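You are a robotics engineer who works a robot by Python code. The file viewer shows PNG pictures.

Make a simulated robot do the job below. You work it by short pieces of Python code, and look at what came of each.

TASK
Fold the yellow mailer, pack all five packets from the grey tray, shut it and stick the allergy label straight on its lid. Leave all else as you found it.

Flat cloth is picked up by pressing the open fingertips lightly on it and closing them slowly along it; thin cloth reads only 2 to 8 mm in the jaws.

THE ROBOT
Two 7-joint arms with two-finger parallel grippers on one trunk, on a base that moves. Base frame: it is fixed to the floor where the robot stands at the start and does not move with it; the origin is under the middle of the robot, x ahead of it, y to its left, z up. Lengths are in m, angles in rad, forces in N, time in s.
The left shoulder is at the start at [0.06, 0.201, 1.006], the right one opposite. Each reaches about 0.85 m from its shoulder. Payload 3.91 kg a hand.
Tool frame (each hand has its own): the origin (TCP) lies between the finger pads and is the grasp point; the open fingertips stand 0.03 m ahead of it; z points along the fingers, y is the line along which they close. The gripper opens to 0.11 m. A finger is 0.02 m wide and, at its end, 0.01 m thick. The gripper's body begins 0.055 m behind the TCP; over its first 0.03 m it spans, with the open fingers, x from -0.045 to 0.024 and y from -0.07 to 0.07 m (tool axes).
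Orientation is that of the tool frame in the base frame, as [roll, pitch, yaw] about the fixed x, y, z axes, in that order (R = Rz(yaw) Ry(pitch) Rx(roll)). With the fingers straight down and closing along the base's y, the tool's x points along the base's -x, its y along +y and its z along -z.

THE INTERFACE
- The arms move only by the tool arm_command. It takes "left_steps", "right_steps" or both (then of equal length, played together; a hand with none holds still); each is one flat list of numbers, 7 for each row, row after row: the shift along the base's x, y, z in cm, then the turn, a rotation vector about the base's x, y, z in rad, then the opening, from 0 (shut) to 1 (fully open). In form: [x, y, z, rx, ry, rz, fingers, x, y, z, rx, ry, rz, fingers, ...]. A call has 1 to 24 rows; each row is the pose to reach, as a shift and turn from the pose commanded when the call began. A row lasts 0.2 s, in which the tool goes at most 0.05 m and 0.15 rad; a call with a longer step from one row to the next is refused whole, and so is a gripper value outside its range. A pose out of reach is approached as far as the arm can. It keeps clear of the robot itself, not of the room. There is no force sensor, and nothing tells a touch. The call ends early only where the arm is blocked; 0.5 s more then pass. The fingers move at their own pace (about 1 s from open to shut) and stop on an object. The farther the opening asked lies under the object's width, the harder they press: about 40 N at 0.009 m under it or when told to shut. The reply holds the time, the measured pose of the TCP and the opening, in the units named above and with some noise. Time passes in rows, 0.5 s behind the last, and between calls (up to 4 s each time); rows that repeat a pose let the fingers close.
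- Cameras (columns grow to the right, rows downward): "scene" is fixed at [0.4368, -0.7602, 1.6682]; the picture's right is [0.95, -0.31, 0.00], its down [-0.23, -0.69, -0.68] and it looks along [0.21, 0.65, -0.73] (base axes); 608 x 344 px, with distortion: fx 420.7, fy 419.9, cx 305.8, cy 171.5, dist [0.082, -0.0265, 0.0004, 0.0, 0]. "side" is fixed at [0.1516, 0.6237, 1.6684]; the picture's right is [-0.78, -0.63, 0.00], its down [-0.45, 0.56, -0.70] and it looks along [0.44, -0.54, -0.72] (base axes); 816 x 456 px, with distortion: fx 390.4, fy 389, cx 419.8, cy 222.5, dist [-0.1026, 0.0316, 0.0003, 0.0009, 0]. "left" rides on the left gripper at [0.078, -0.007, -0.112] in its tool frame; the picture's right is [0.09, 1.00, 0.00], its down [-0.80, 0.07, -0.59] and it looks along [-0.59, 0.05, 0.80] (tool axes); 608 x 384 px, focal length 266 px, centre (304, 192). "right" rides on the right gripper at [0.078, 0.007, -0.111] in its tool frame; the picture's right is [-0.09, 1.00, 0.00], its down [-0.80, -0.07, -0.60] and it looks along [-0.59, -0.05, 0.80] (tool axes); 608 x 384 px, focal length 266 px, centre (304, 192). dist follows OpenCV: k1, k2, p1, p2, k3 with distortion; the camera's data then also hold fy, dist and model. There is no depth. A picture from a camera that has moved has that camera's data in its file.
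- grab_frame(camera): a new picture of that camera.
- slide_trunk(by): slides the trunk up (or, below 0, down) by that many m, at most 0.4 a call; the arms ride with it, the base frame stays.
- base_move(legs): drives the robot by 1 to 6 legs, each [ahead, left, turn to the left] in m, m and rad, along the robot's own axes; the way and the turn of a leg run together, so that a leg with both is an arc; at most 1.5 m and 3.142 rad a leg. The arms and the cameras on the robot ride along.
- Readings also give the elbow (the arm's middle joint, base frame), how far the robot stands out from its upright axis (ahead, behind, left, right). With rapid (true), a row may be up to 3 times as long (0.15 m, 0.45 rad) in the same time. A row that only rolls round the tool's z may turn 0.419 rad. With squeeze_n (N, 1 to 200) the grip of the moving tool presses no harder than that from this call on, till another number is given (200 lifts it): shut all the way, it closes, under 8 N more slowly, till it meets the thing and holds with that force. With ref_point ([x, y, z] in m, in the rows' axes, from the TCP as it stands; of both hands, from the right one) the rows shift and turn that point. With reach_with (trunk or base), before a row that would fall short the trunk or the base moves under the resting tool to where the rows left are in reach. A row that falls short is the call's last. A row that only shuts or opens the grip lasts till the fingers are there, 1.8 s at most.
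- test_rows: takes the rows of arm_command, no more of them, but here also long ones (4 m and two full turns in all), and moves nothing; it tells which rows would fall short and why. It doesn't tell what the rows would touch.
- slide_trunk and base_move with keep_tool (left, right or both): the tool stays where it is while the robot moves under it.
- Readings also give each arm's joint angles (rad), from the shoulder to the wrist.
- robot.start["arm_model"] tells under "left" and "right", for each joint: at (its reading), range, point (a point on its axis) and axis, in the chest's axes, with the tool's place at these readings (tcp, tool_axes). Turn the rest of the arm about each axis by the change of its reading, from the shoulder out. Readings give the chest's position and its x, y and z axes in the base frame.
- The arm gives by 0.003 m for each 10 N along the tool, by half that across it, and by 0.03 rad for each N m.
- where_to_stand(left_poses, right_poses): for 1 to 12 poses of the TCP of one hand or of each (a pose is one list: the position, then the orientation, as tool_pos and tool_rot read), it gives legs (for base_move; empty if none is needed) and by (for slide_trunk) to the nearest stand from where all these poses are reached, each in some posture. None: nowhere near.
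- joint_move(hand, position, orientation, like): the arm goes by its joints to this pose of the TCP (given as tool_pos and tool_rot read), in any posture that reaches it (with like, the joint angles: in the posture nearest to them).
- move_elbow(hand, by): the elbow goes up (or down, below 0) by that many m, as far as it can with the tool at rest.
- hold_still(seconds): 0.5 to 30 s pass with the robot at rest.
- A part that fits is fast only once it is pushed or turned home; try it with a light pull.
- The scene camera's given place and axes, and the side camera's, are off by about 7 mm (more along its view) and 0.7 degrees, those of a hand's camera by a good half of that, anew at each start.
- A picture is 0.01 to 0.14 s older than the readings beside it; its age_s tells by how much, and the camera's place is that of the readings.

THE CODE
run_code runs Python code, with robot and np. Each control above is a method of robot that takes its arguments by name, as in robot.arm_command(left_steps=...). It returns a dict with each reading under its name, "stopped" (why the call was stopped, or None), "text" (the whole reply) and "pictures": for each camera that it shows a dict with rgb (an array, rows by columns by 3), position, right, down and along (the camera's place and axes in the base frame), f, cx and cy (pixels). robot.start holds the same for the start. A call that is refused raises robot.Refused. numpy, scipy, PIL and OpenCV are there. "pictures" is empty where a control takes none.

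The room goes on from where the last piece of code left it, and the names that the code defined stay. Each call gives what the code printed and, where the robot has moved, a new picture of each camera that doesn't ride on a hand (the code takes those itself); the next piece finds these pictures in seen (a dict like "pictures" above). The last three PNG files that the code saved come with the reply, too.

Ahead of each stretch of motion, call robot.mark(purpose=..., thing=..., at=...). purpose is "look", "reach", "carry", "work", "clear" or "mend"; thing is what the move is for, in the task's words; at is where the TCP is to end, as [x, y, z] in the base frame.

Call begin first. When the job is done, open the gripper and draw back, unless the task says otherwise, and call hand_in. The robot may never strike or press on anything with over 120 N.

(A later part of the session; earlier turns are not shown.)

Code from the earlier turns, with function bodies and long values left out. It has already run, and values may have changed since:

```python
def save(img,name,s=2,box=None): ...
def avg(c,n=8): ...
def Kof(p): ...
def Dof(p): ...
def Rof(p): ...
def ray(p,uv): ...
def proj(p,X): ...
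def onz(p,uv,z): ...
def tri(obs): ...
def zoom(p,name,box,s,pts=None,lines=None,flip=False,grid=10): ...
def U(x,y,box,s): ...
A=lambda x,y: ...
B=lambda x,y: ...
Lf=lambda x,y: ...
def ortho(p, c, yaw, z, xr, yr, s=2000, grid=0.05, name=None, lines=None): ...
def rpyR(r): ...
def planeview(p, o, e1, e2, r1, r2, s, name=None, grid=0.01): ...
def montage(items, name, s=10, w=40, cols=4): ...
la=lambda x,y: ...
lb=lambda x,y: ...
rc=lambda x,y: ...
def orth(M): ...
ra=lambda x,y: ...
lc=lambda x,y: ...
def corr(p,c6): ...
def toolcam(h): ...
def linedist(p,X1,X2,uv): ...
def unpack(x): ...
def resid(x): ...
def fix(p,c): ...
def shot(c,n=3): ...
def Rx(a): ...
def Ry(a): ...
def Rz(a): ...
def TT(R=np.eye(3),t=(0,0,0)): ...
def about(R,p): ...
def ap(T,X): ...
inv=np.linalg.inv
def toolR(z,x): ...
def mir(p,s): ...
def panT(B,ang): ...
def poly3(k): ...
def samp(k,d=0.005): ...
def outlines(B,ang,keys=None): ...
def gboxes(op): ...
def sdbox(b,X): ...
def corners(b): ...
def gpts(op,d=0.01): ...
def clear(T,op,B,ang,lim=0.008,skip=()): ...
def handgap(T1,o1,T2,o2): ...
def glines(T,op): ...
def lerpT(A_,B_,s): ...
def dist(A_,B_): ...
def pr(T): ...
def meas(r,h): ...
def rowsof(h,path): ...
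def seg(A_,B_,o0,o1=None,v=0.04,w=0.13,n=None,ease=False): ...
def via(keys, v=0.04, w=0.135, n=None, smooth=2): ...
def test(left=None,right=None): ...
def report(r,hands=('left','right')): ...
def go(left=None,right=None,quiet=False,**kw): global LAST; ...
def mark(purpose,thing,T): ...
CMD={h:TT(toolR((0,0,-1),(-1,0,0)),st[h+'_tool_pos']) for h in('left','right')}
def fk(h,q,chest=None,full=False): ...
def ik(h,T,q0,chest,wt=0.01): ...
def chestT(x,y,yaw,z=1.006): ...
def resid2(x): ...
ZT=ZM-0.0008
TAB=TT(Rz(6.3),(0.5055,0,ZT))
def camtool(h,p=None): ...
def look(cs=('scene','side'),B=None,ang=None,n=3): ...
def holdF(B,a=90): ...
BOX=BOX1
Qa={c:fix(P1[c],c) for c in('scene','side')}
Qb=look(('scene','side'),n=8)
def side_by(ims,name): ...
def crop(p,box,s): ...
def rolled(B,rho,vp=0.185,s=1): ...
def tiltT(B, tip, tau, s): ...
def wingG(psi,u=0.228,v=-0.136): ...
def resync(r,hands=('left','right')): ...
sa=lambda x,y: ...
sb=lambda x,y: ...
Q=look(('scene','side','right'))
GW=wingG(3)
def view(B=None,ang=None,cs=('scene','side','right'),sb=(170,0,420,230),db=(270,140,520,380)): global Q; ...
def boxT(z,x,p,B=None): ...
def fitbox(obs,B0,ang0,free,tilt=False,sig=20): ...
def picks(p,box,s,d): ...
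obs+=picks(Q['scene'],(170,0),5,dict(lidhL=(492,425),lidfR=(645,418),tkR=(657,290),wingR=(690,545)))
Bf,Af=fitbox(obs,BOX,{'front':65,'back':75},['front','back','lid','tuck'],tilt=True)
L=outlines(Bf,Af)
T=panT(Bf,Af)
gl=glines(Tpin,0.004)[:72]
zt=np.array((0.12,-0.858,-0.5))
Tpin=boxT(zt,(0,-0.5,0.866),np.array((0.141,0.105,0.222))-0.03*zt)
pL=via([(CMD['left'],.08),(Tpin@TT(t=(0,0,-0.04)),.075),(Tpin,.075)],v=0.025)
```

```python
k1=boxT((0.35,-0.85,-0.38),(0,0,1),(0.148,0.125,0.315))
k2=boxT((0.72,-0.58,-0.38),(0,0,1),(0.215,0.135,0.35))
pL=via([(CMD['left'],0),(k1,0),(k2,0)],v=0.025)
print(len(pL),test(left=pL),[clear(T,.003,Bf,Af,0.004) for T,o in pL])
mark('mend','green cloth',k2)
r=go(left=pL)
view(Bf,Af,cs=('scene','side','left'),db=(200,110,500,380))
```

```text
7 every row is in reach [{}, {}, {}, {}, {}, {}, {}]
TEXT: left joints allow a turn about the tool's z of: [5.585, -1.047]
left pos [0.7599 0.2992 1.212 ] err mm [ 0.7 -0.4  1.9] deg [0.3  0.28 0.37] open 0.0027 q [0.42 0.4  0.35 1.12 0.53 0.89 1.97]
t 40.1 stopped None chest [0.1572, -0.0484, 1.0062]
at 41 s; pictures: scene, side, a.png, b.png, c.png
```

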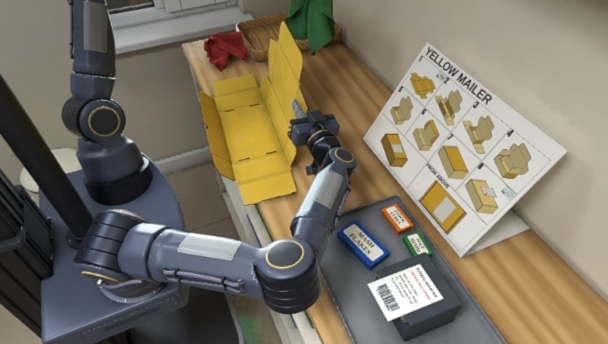

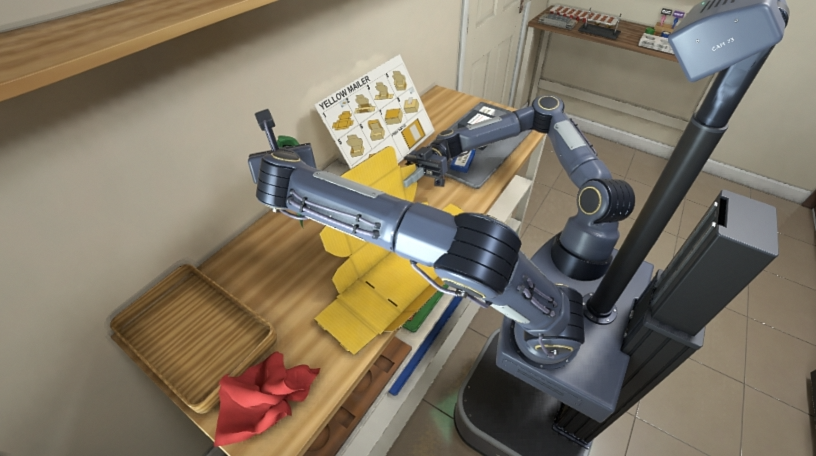

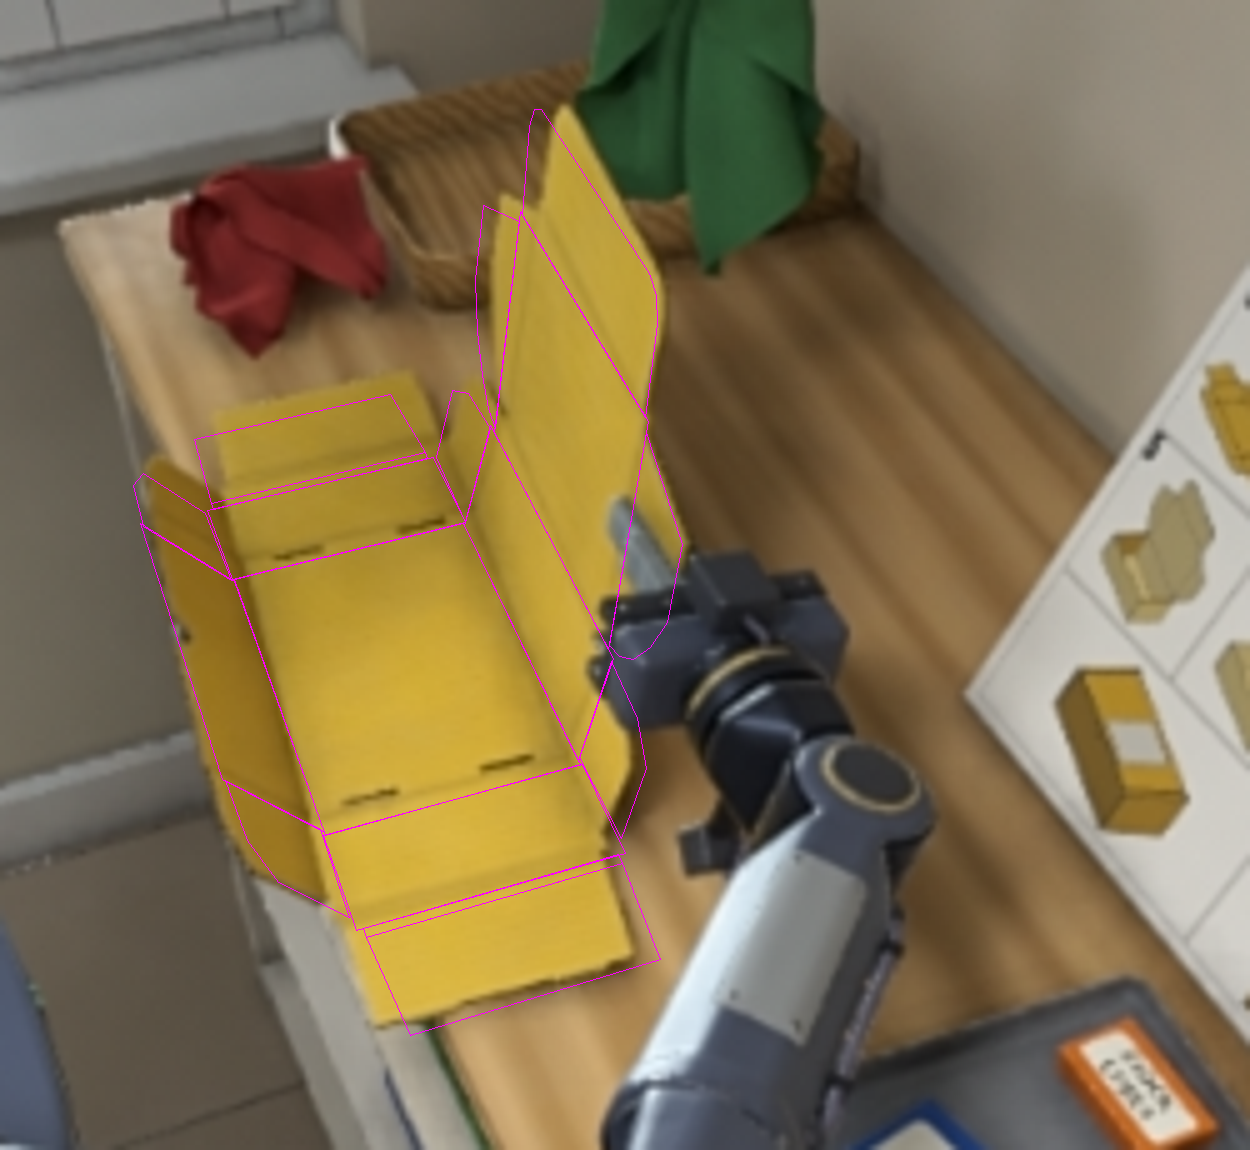

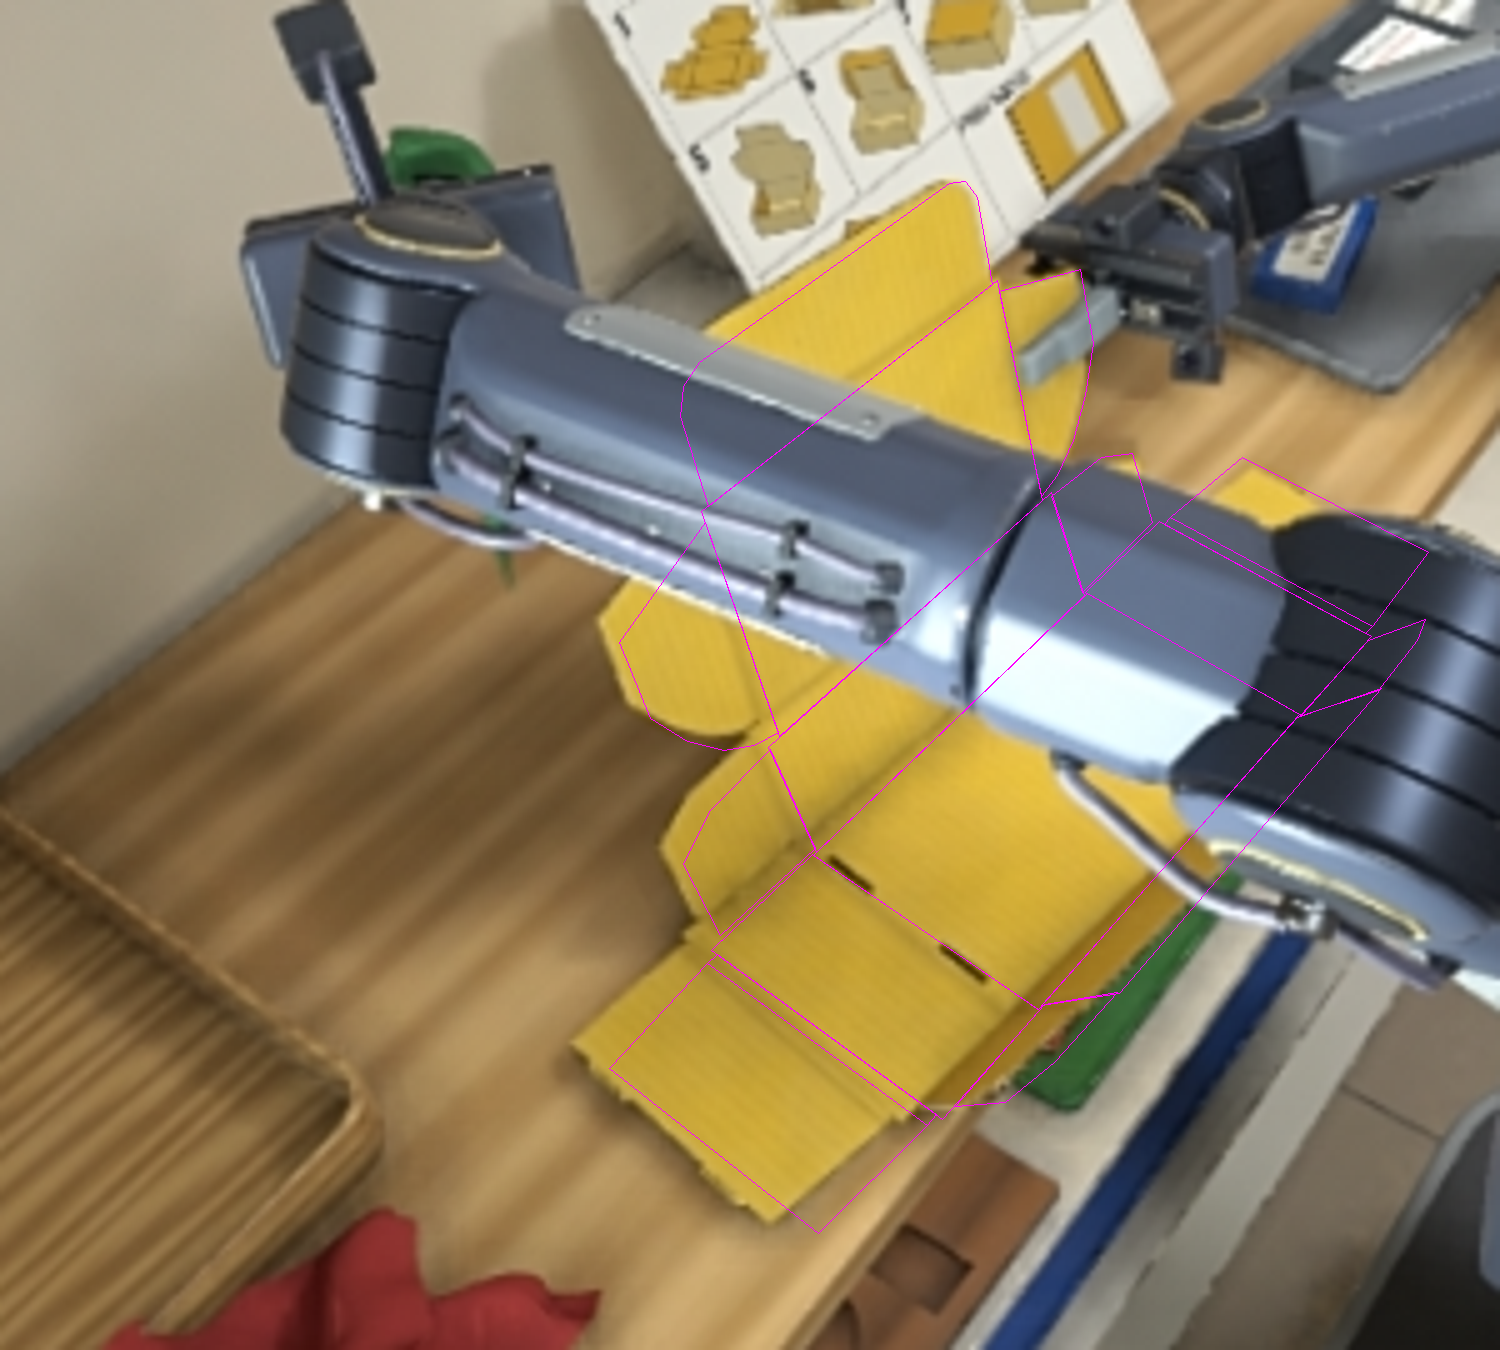

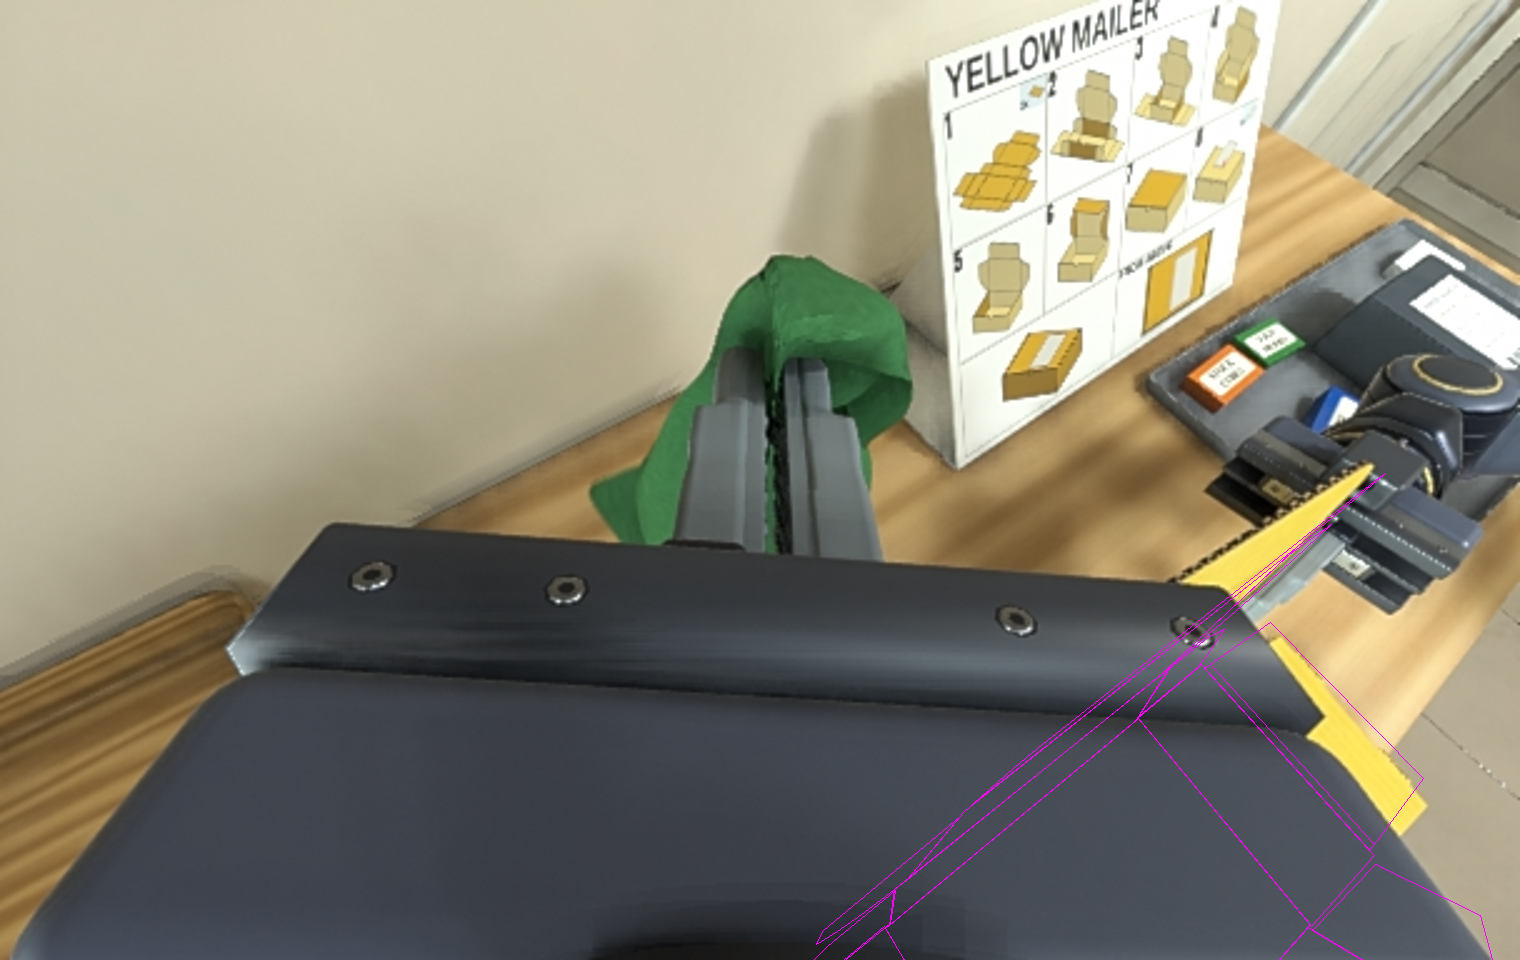

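```python
def greenmask(p,box):
    im=p['rgb'].astype(float); m=(im[...,1]>im[...,0]*1.25)&(im[...,1]>im[...,2]*1.1)
    M=np.zeros_like(m); M[box[1]:box[3],box[0]:box[2]]=m[box[1]:box[3],box[0]:box[2]]; return M
def clothc(Qx):
    a=np.argwhere(greenmask(Qx['scene'],(280,20,420,125))).mean(0)[::-1]; b=np.argwhere(greenmask(Qx['side'],(190,170,340,300))).mean(0)[::-1]
    return tri([(Qx['scene'],a),(Qx['side'],b)])
C0,e=clothc(Qa); print(C0,e,ap(inv(TAB),C0)); print(clothc(Qb))
print('wall',ap(inv(TAB),onz(Qb['side'],U(0,415,(215,170),5),ZT)),ap(inv(TAB),onz(Qb['side'],U(520,15,(215,170),5),ZT)))
mark('mend','green cloth',TAB@TT(t=(0.46,0.32,0.06)))
Rold=CMD['right'].copy()
r=robot.base_move(legs=[[0.0,0.13,0.0]],keep_tool='right'); LAST=r; print(r['text'])
resync(r); CMD['right']=Rold
Q=look(('scene','side','left'))
zoom(Q['left'],'c.png',(0,0,608,384),2)
```

```text
[0.9609 0.3688 0.8684] [np.float64(0.0009750659764959585), np.float64(0.0009750659764959028)] [0.4931 0.3166 0.0091]
(array([0.9348, 0.31  , 0.8603]), [np.float64(0.0021215922372048134), np.float64(0.002121592237204903)])
wall [0.5453 0.4001 0.    ] [ 0.5429 -0.0143  0.    ]
t: 44.1
left_tool_pos: [0.7445, 0.4264, 1.2112]
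left_tool_rot: [-3.137, -1.172, -0.568]
left_opening: 0.0027
left_joint angles: [0.422, 0.4, 0.353, 1.114, 0.531, 0.89, 1.97]
left_elbow: [0.2777, 0.4548, 1.2806]
right_tool_pos: [0.6723, 0.0175, 1.0177]
right_tool_rot: [1.282, 1.382, 2.955]
right_opening: 0.0026
right_joint angles: [0.873, 1.077, 1.094, 1.513, 0.424, 1.08, -1.682]
right_elbow: [0.4416, -0.363, 1.0798]
trunk travel left (down, up): [-0.45, 0.14]
robot x, y, heading: [0.1406, 0.0775, 0.109]
stands out: [0.672, 0.287, 0.462, 0.547]
chest position: [0.1427, 0.0775, 1.0065]
chest axes: [[0.9939, 0.11, -0.0022], [-0.11, 0.9939, 0.0], [0.0022, 0.0002, 1.0]]
left shift mm [-13.4 126.3   1.3] deg [0.3  0.36 0.27]
right shift mm [-1.2 -0.8  1.5] deg [ 0.11  0.36 -0.22]
at 45 s; pictures: scene, side, c.png
```

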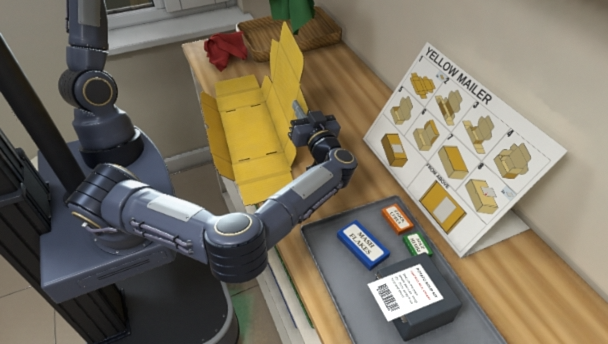

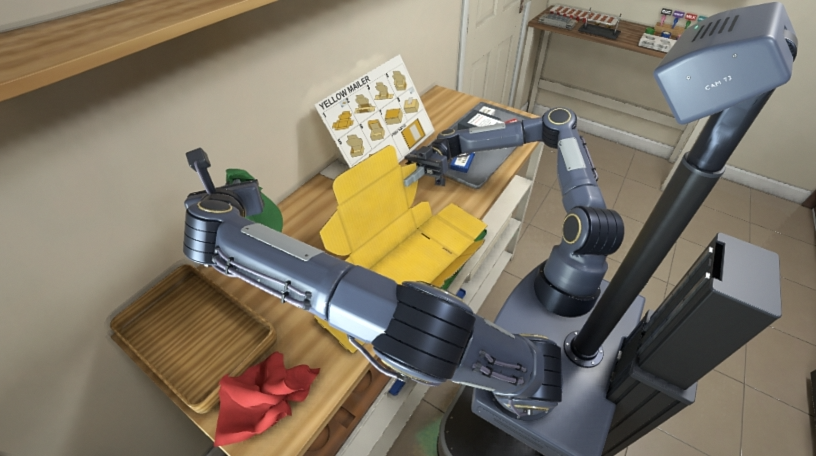

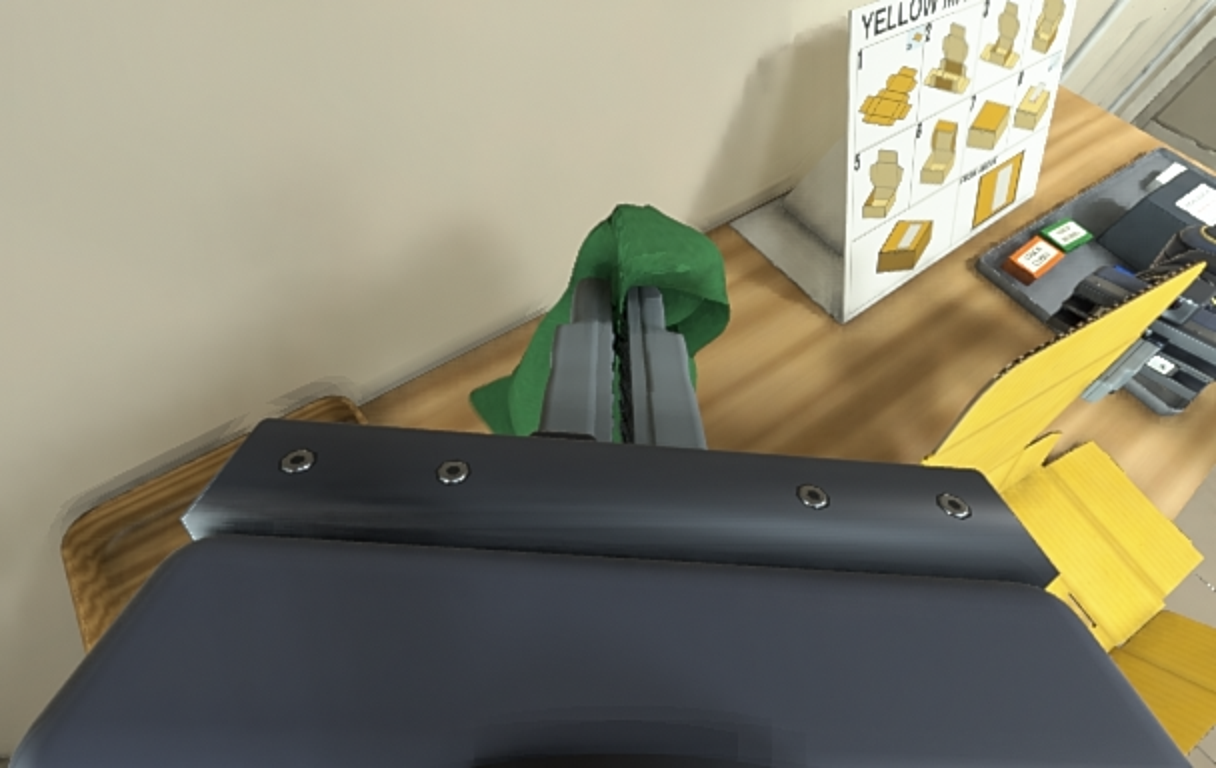

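```python
zt=(0.78,-0.28,-0.56)
k1=boxT(zt,(0,0,1),(0.445,0.335,0.27),TAB); k2=boxT(zt,(0,0,1),(0.452,0.332,0.07),TAB)
pL=via([(CMD['left'],0),(k1,0),(k2,0)],v=0.025)
print(len(pL),test(left=pL))
q=np.array(LAST['left_joint angles']); ch=TT(np.array(LAST['chest axes']).T,LAST['chest position'])
for T,o in pL: q,e=ik('left',T,q,ch)
print([ap(inv(TAB),p).round(3) for p in fk('left',q,ch,True)[1][3:6]])
mark('mend','green cloth',k2)
r=go(left=pL)
Q=look(('scene','side','left'))
zoom(Q['scene'],'a.png',(230,0,430,140),6,pts=[C0]); zoom(Q['side'],'b.png',(170,150,370,330),6,pts=[C0]); zoom(Q['left'],'c.png',(0,0,608,384),2,pts=[C0])
```

```text
16 every row is in reach
[array([-0.001,  0.414,  0.288]), array([0.093, 0.406, 0.255]), array([0.292, 0.389, 0.185])]
TEXT: left joints allow a turn about the tool's z of: [6.109, -1.047]
left pos [0.9182 0.3794 0.9317] err mm [-0.1 -0.2  2.4] deg [ 0.2  -0.19 -0.17] open 0.0026 q [0.13 1.05 0.1  0.87 0.24 0.34 2.31]
t 49.4 stopped None chest [0.1432, 0.0761, 1.0059]
at 49 s; pictures: scene, side, a.png, b.png, c.png
```

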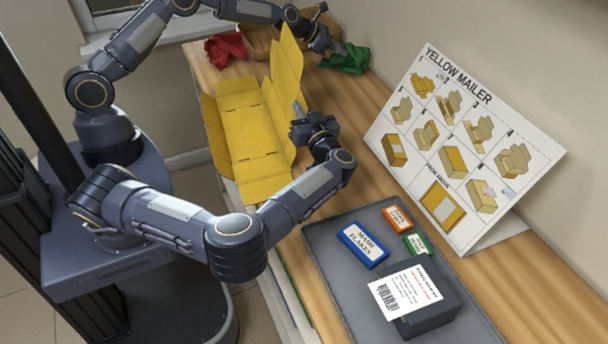

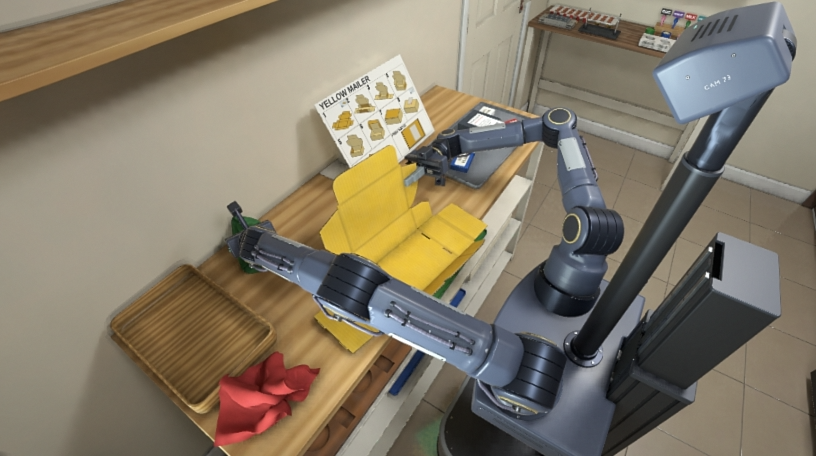

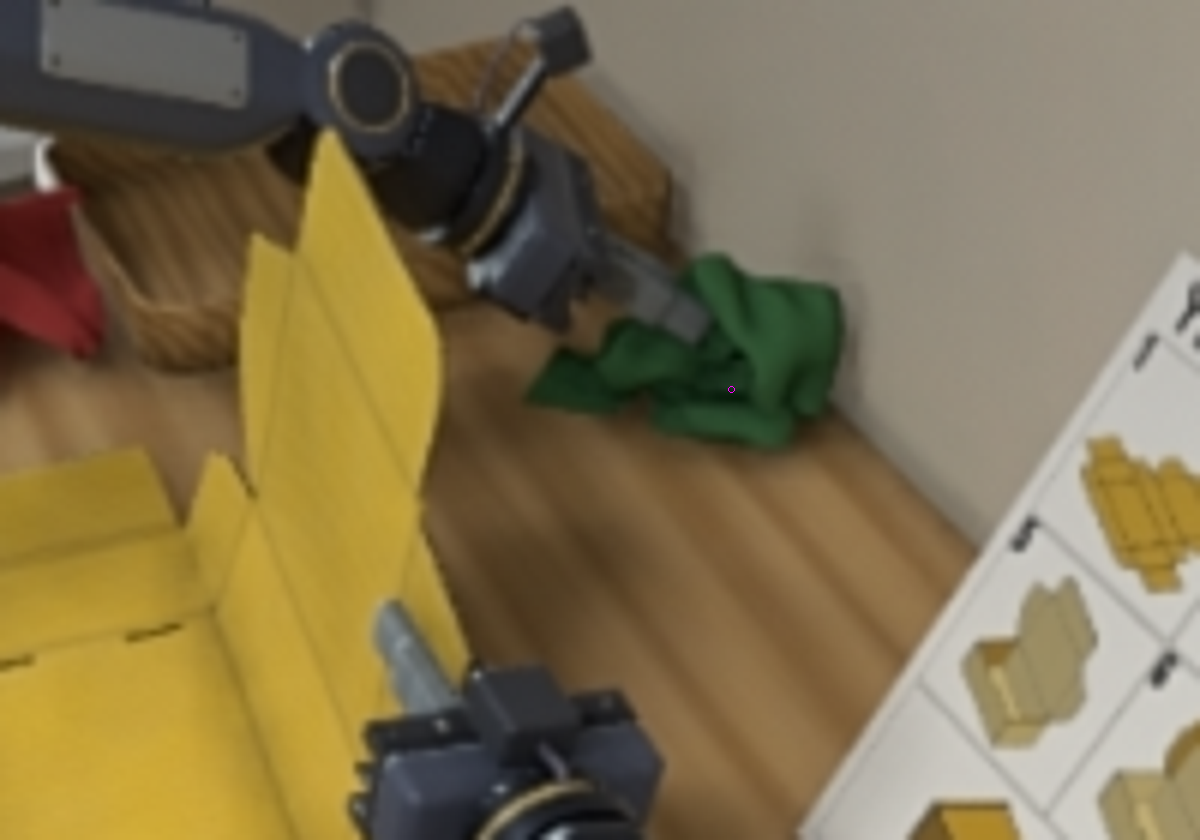

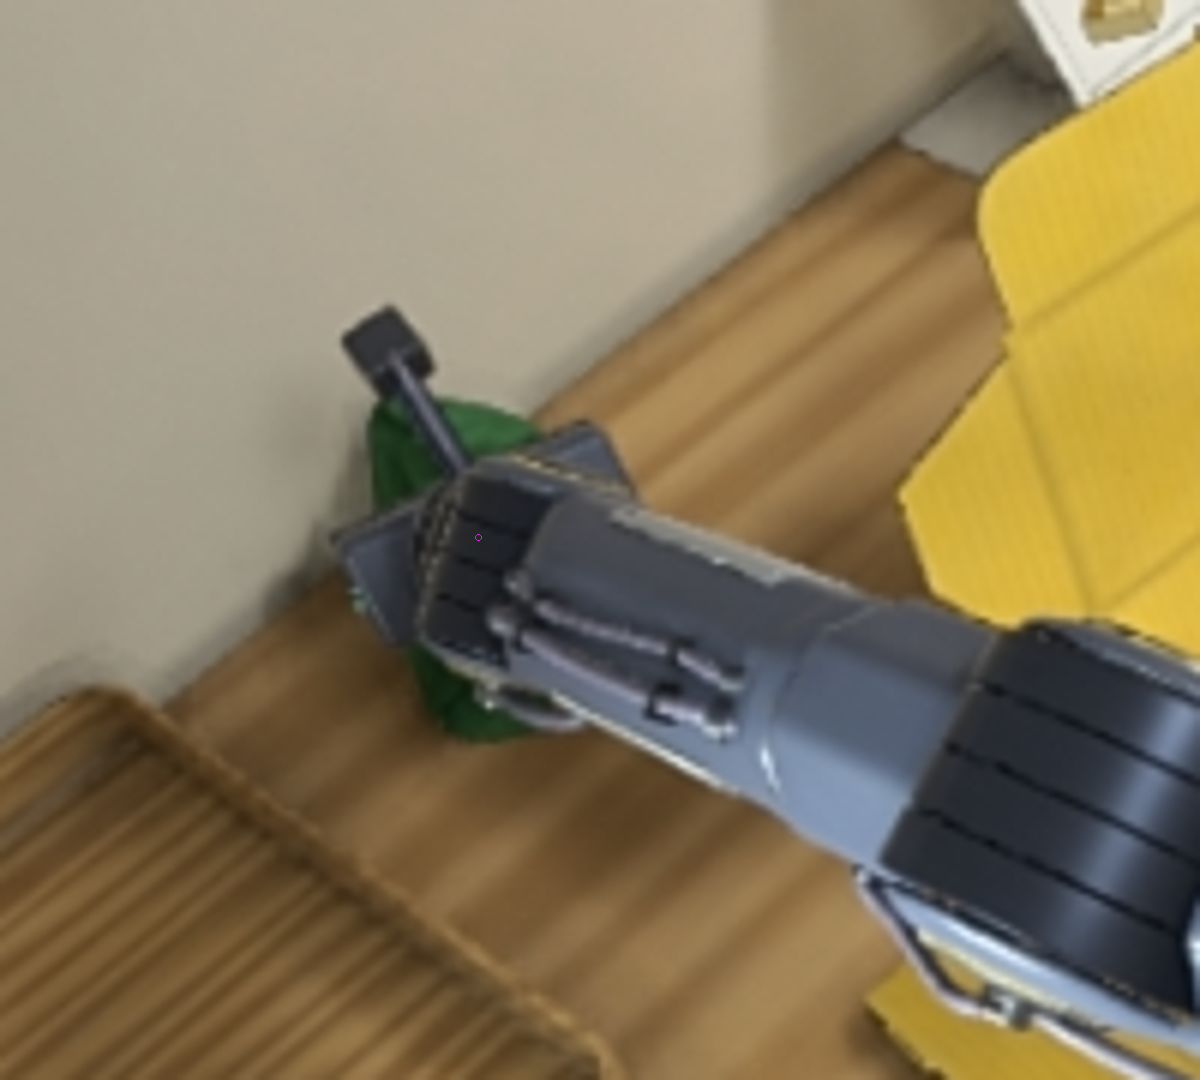

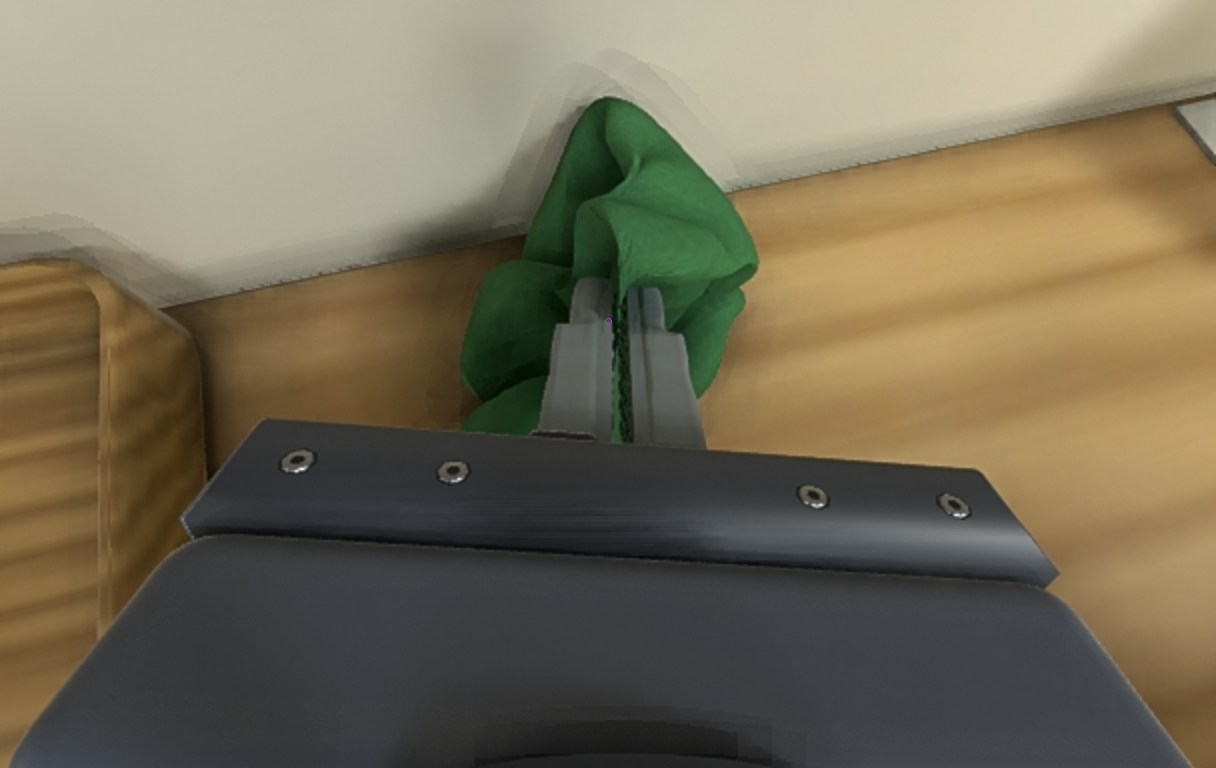

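```python
Q=look(('scene','side'),n=6)
zoom(Q['scene'],'a.png',(185,15,325,215),7); zoom(Q['side'],'b.png',(305,135,495,360),6)
```

```text
at 49 s; pictures: a.png, b.png
```

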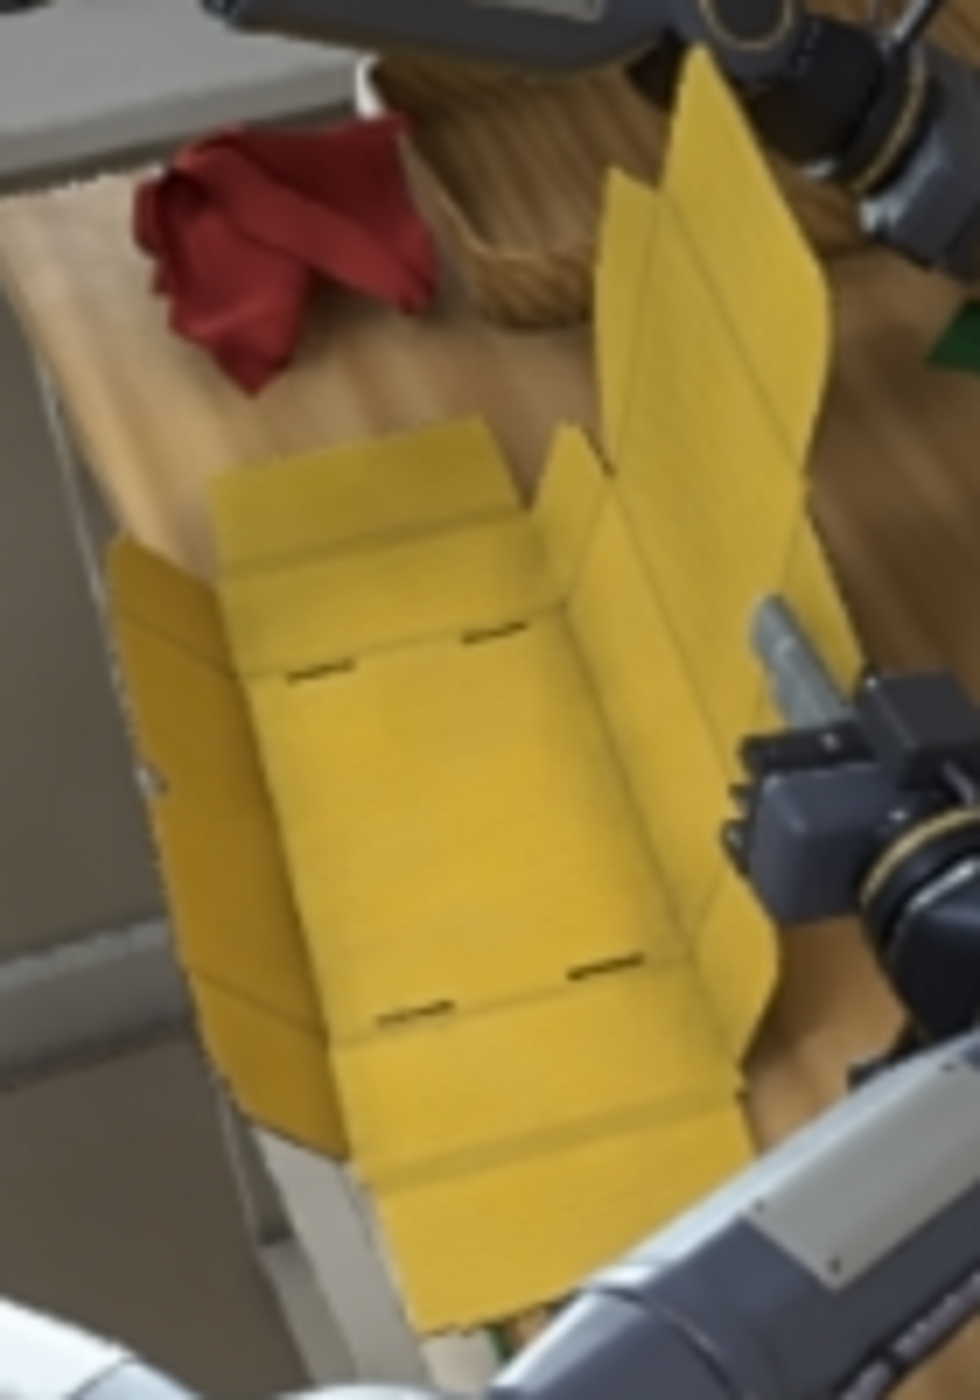

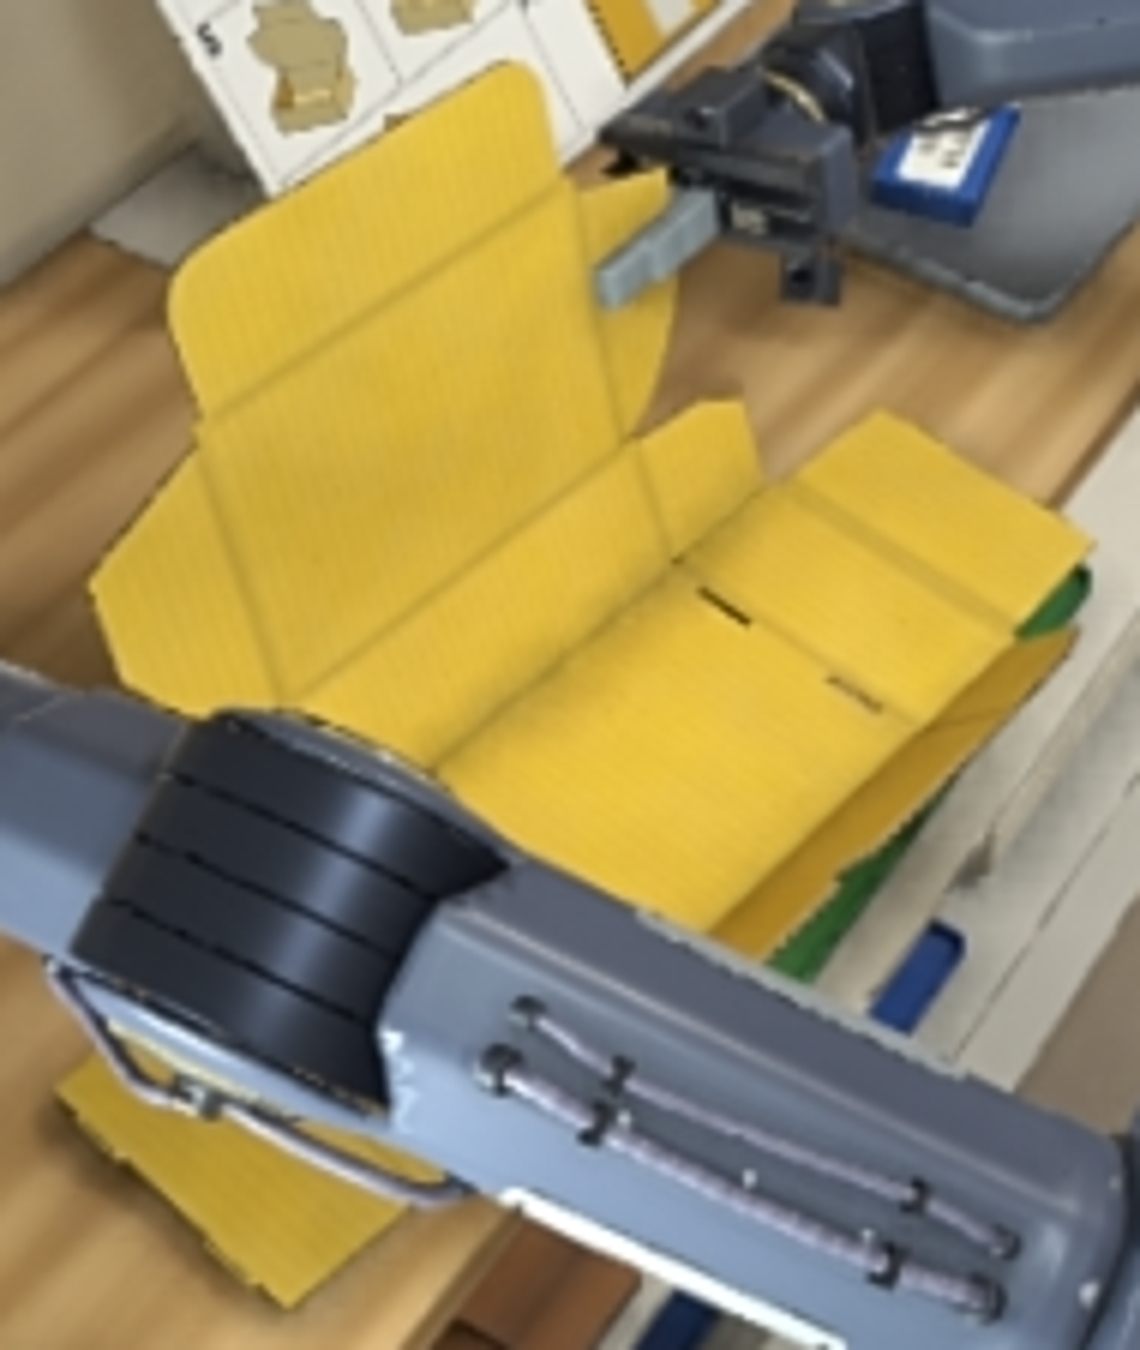

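```python
obs=picks(Q['scene'],(185,15),7,dict(sFL=(321,672),sBL=(494,633),sFR=(416,1013),sBR=(606,967),inFR=(415,1335),inFL=(208,482),inBL=(480,412),fwR=(188,968),eF1R=(240,1112),wingL=(612,167),lidfL=(662,193),lidfR=(805,475),lidhL=(613,478),eB1L=(565,425),notch=(165,787)))
obs+=picks(Q['side'],(305,135),6,dict(sBR=(724,606),sFR=(854,694),inBL=(55,1090),inFL=(288,1305),inBR=(878,408),inFR=(1096,541),wingL=(90,587),lidfL=(205,420),lidfR=(562,177),lidhR=(628,440),wingR=(668,170),eB1R=(743,403),eF1R=(1075,628)))
Bf,Af=fitbox(obs,Bf,Af,['front','back','lid','tuck','wingR'],tilt=True)
Gw=inv(panT(Bf,Af)['wingR'])@meas(LAST,'right'); print(pr(Gw),pr(GW))
```

```text
pose in TAB [0.0709 0.1474 0.0057] [ 0.6 -2.7 -8. ] {'front': 51.3, 'back': 68.7, 'lid': 6.9, 'tuck': 2.3, 'wingR': -6.6}
res [('sFL', 0.3), ('sBL', 0.1), ('sFR', 0.2), ('sBR', 0.3), ('inFR', 1.1), ('inFL', 0.5), ('inBL', 1.4), ('fwR', 0.7), ('eF1R', 1.5), ('wingL', 0.5), ('lidfL', 1.6), ('lidfR', 0.6), ('lidhL', 0.4), ('eB1L', 0.8), ('notch', 0.2), ('sBR', 0.3), ('sFR', 0.2), ('inBL', 0.7), ('inFL', 0.9), ('inBR', 0.8), ('inFR', 0.1), ('wingL', 1.5), ('lidfL', 0.8), ('lidfR', 1.1), ('lidhR', 0.7), ('wingR', 0.6), ('eB1R', 1.1), ('eF1R', 1.5)]
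[0.2291, -0.1321, -0.0019, 1.5584, 0.0133, 3.1251] [0.228, -0.136, 0.0, 1.5708, 0.0, 3.0892]
at 49 s; pictures: none, as the robot has not moved
```

```python
Tg=holdF(Bf,68); Tpre=Tg@TT(t=(0,0,-0.06))
k0=CMD['left']@TT(t=(0,0,-0.02)); k1=TT(t=(0,0,0.03))@CMD['left']@TT(t=(0,0,-0.11))
k2=lerpT(k1,Tpre,0.55); k2[:3,3]=ap(TAB,(0.17,0.385,0.19))
k3=lerpT(k1,Tpre,0.9); k3[:3,3]=ap(TAB,(0.02,0.30,0.16))
pL=[(CMD['left'],.025),(CMD['left'],.05),(k0,.06)]+via([(k0,.06),(k1,.065),(k2,.07),(k3,.07),(Tpre,.07),(Tg,.07)],smooth=1)
print(len(pL),test(left=pL)); print([clear(T,o,Bf,Af,0.02) for T,o in pL])
```

```text
20 every row is in reach
[{}, {}, {}, {}, {}, {}, {}, {}, {}, {}, {}, {}, {}, {}, {}, {}, {}, {}, {'tip+:front': 14.8}, {'tip+:front': 14.5, 'fin+:front': 14.5}]
at 49 s; pictures: scene, side
```

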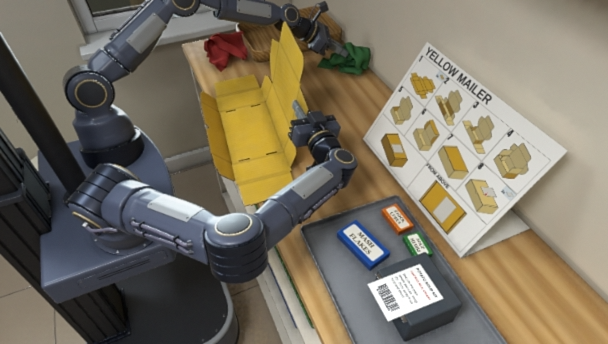

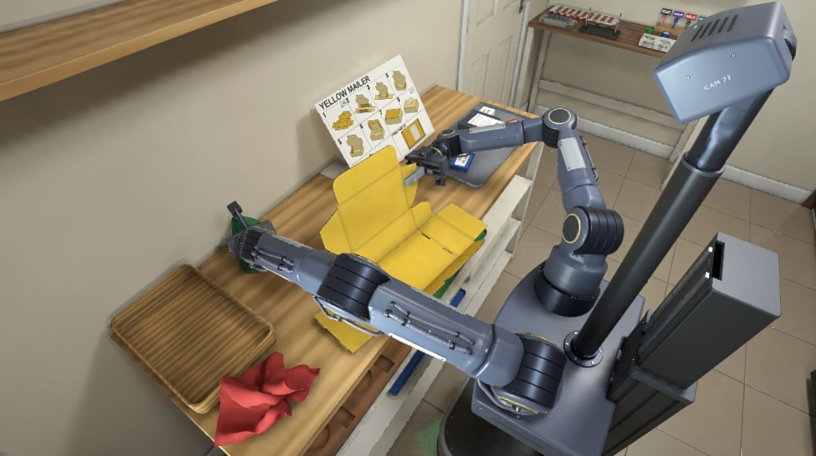

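```python
mark('mend','front wall of the yellow mailer',Tg)
r=go(left=pL)
view(Bf,Af,cs=('scene','side','left'),db=(200,130,500,380))
print(clothc(Q),C0)
```

```text
TEXT: left joints allow a turn about the tool's z of: [5.585, -2.094]
left pos [0.4601 0.2267 0.9273] err mm [-0.9  0.2  0.9] deg [-0.23 -0.14 -0.06] open 0.0698 q [0.8  0.13 0.88 2.42 0.38 0.34 0.97]
t 54.7 stopped None chest [0.1425, 0.0774, 1.0061]
(array([0.9515, 0.3699, 0.8737]), [np.float64(0.003439647580207997), np.float64(0.0034396475802082097)]) [0.9609 0.3688 0.8684]
at 55 s; pictures: scene, side, a.png, b.png, c.png
```

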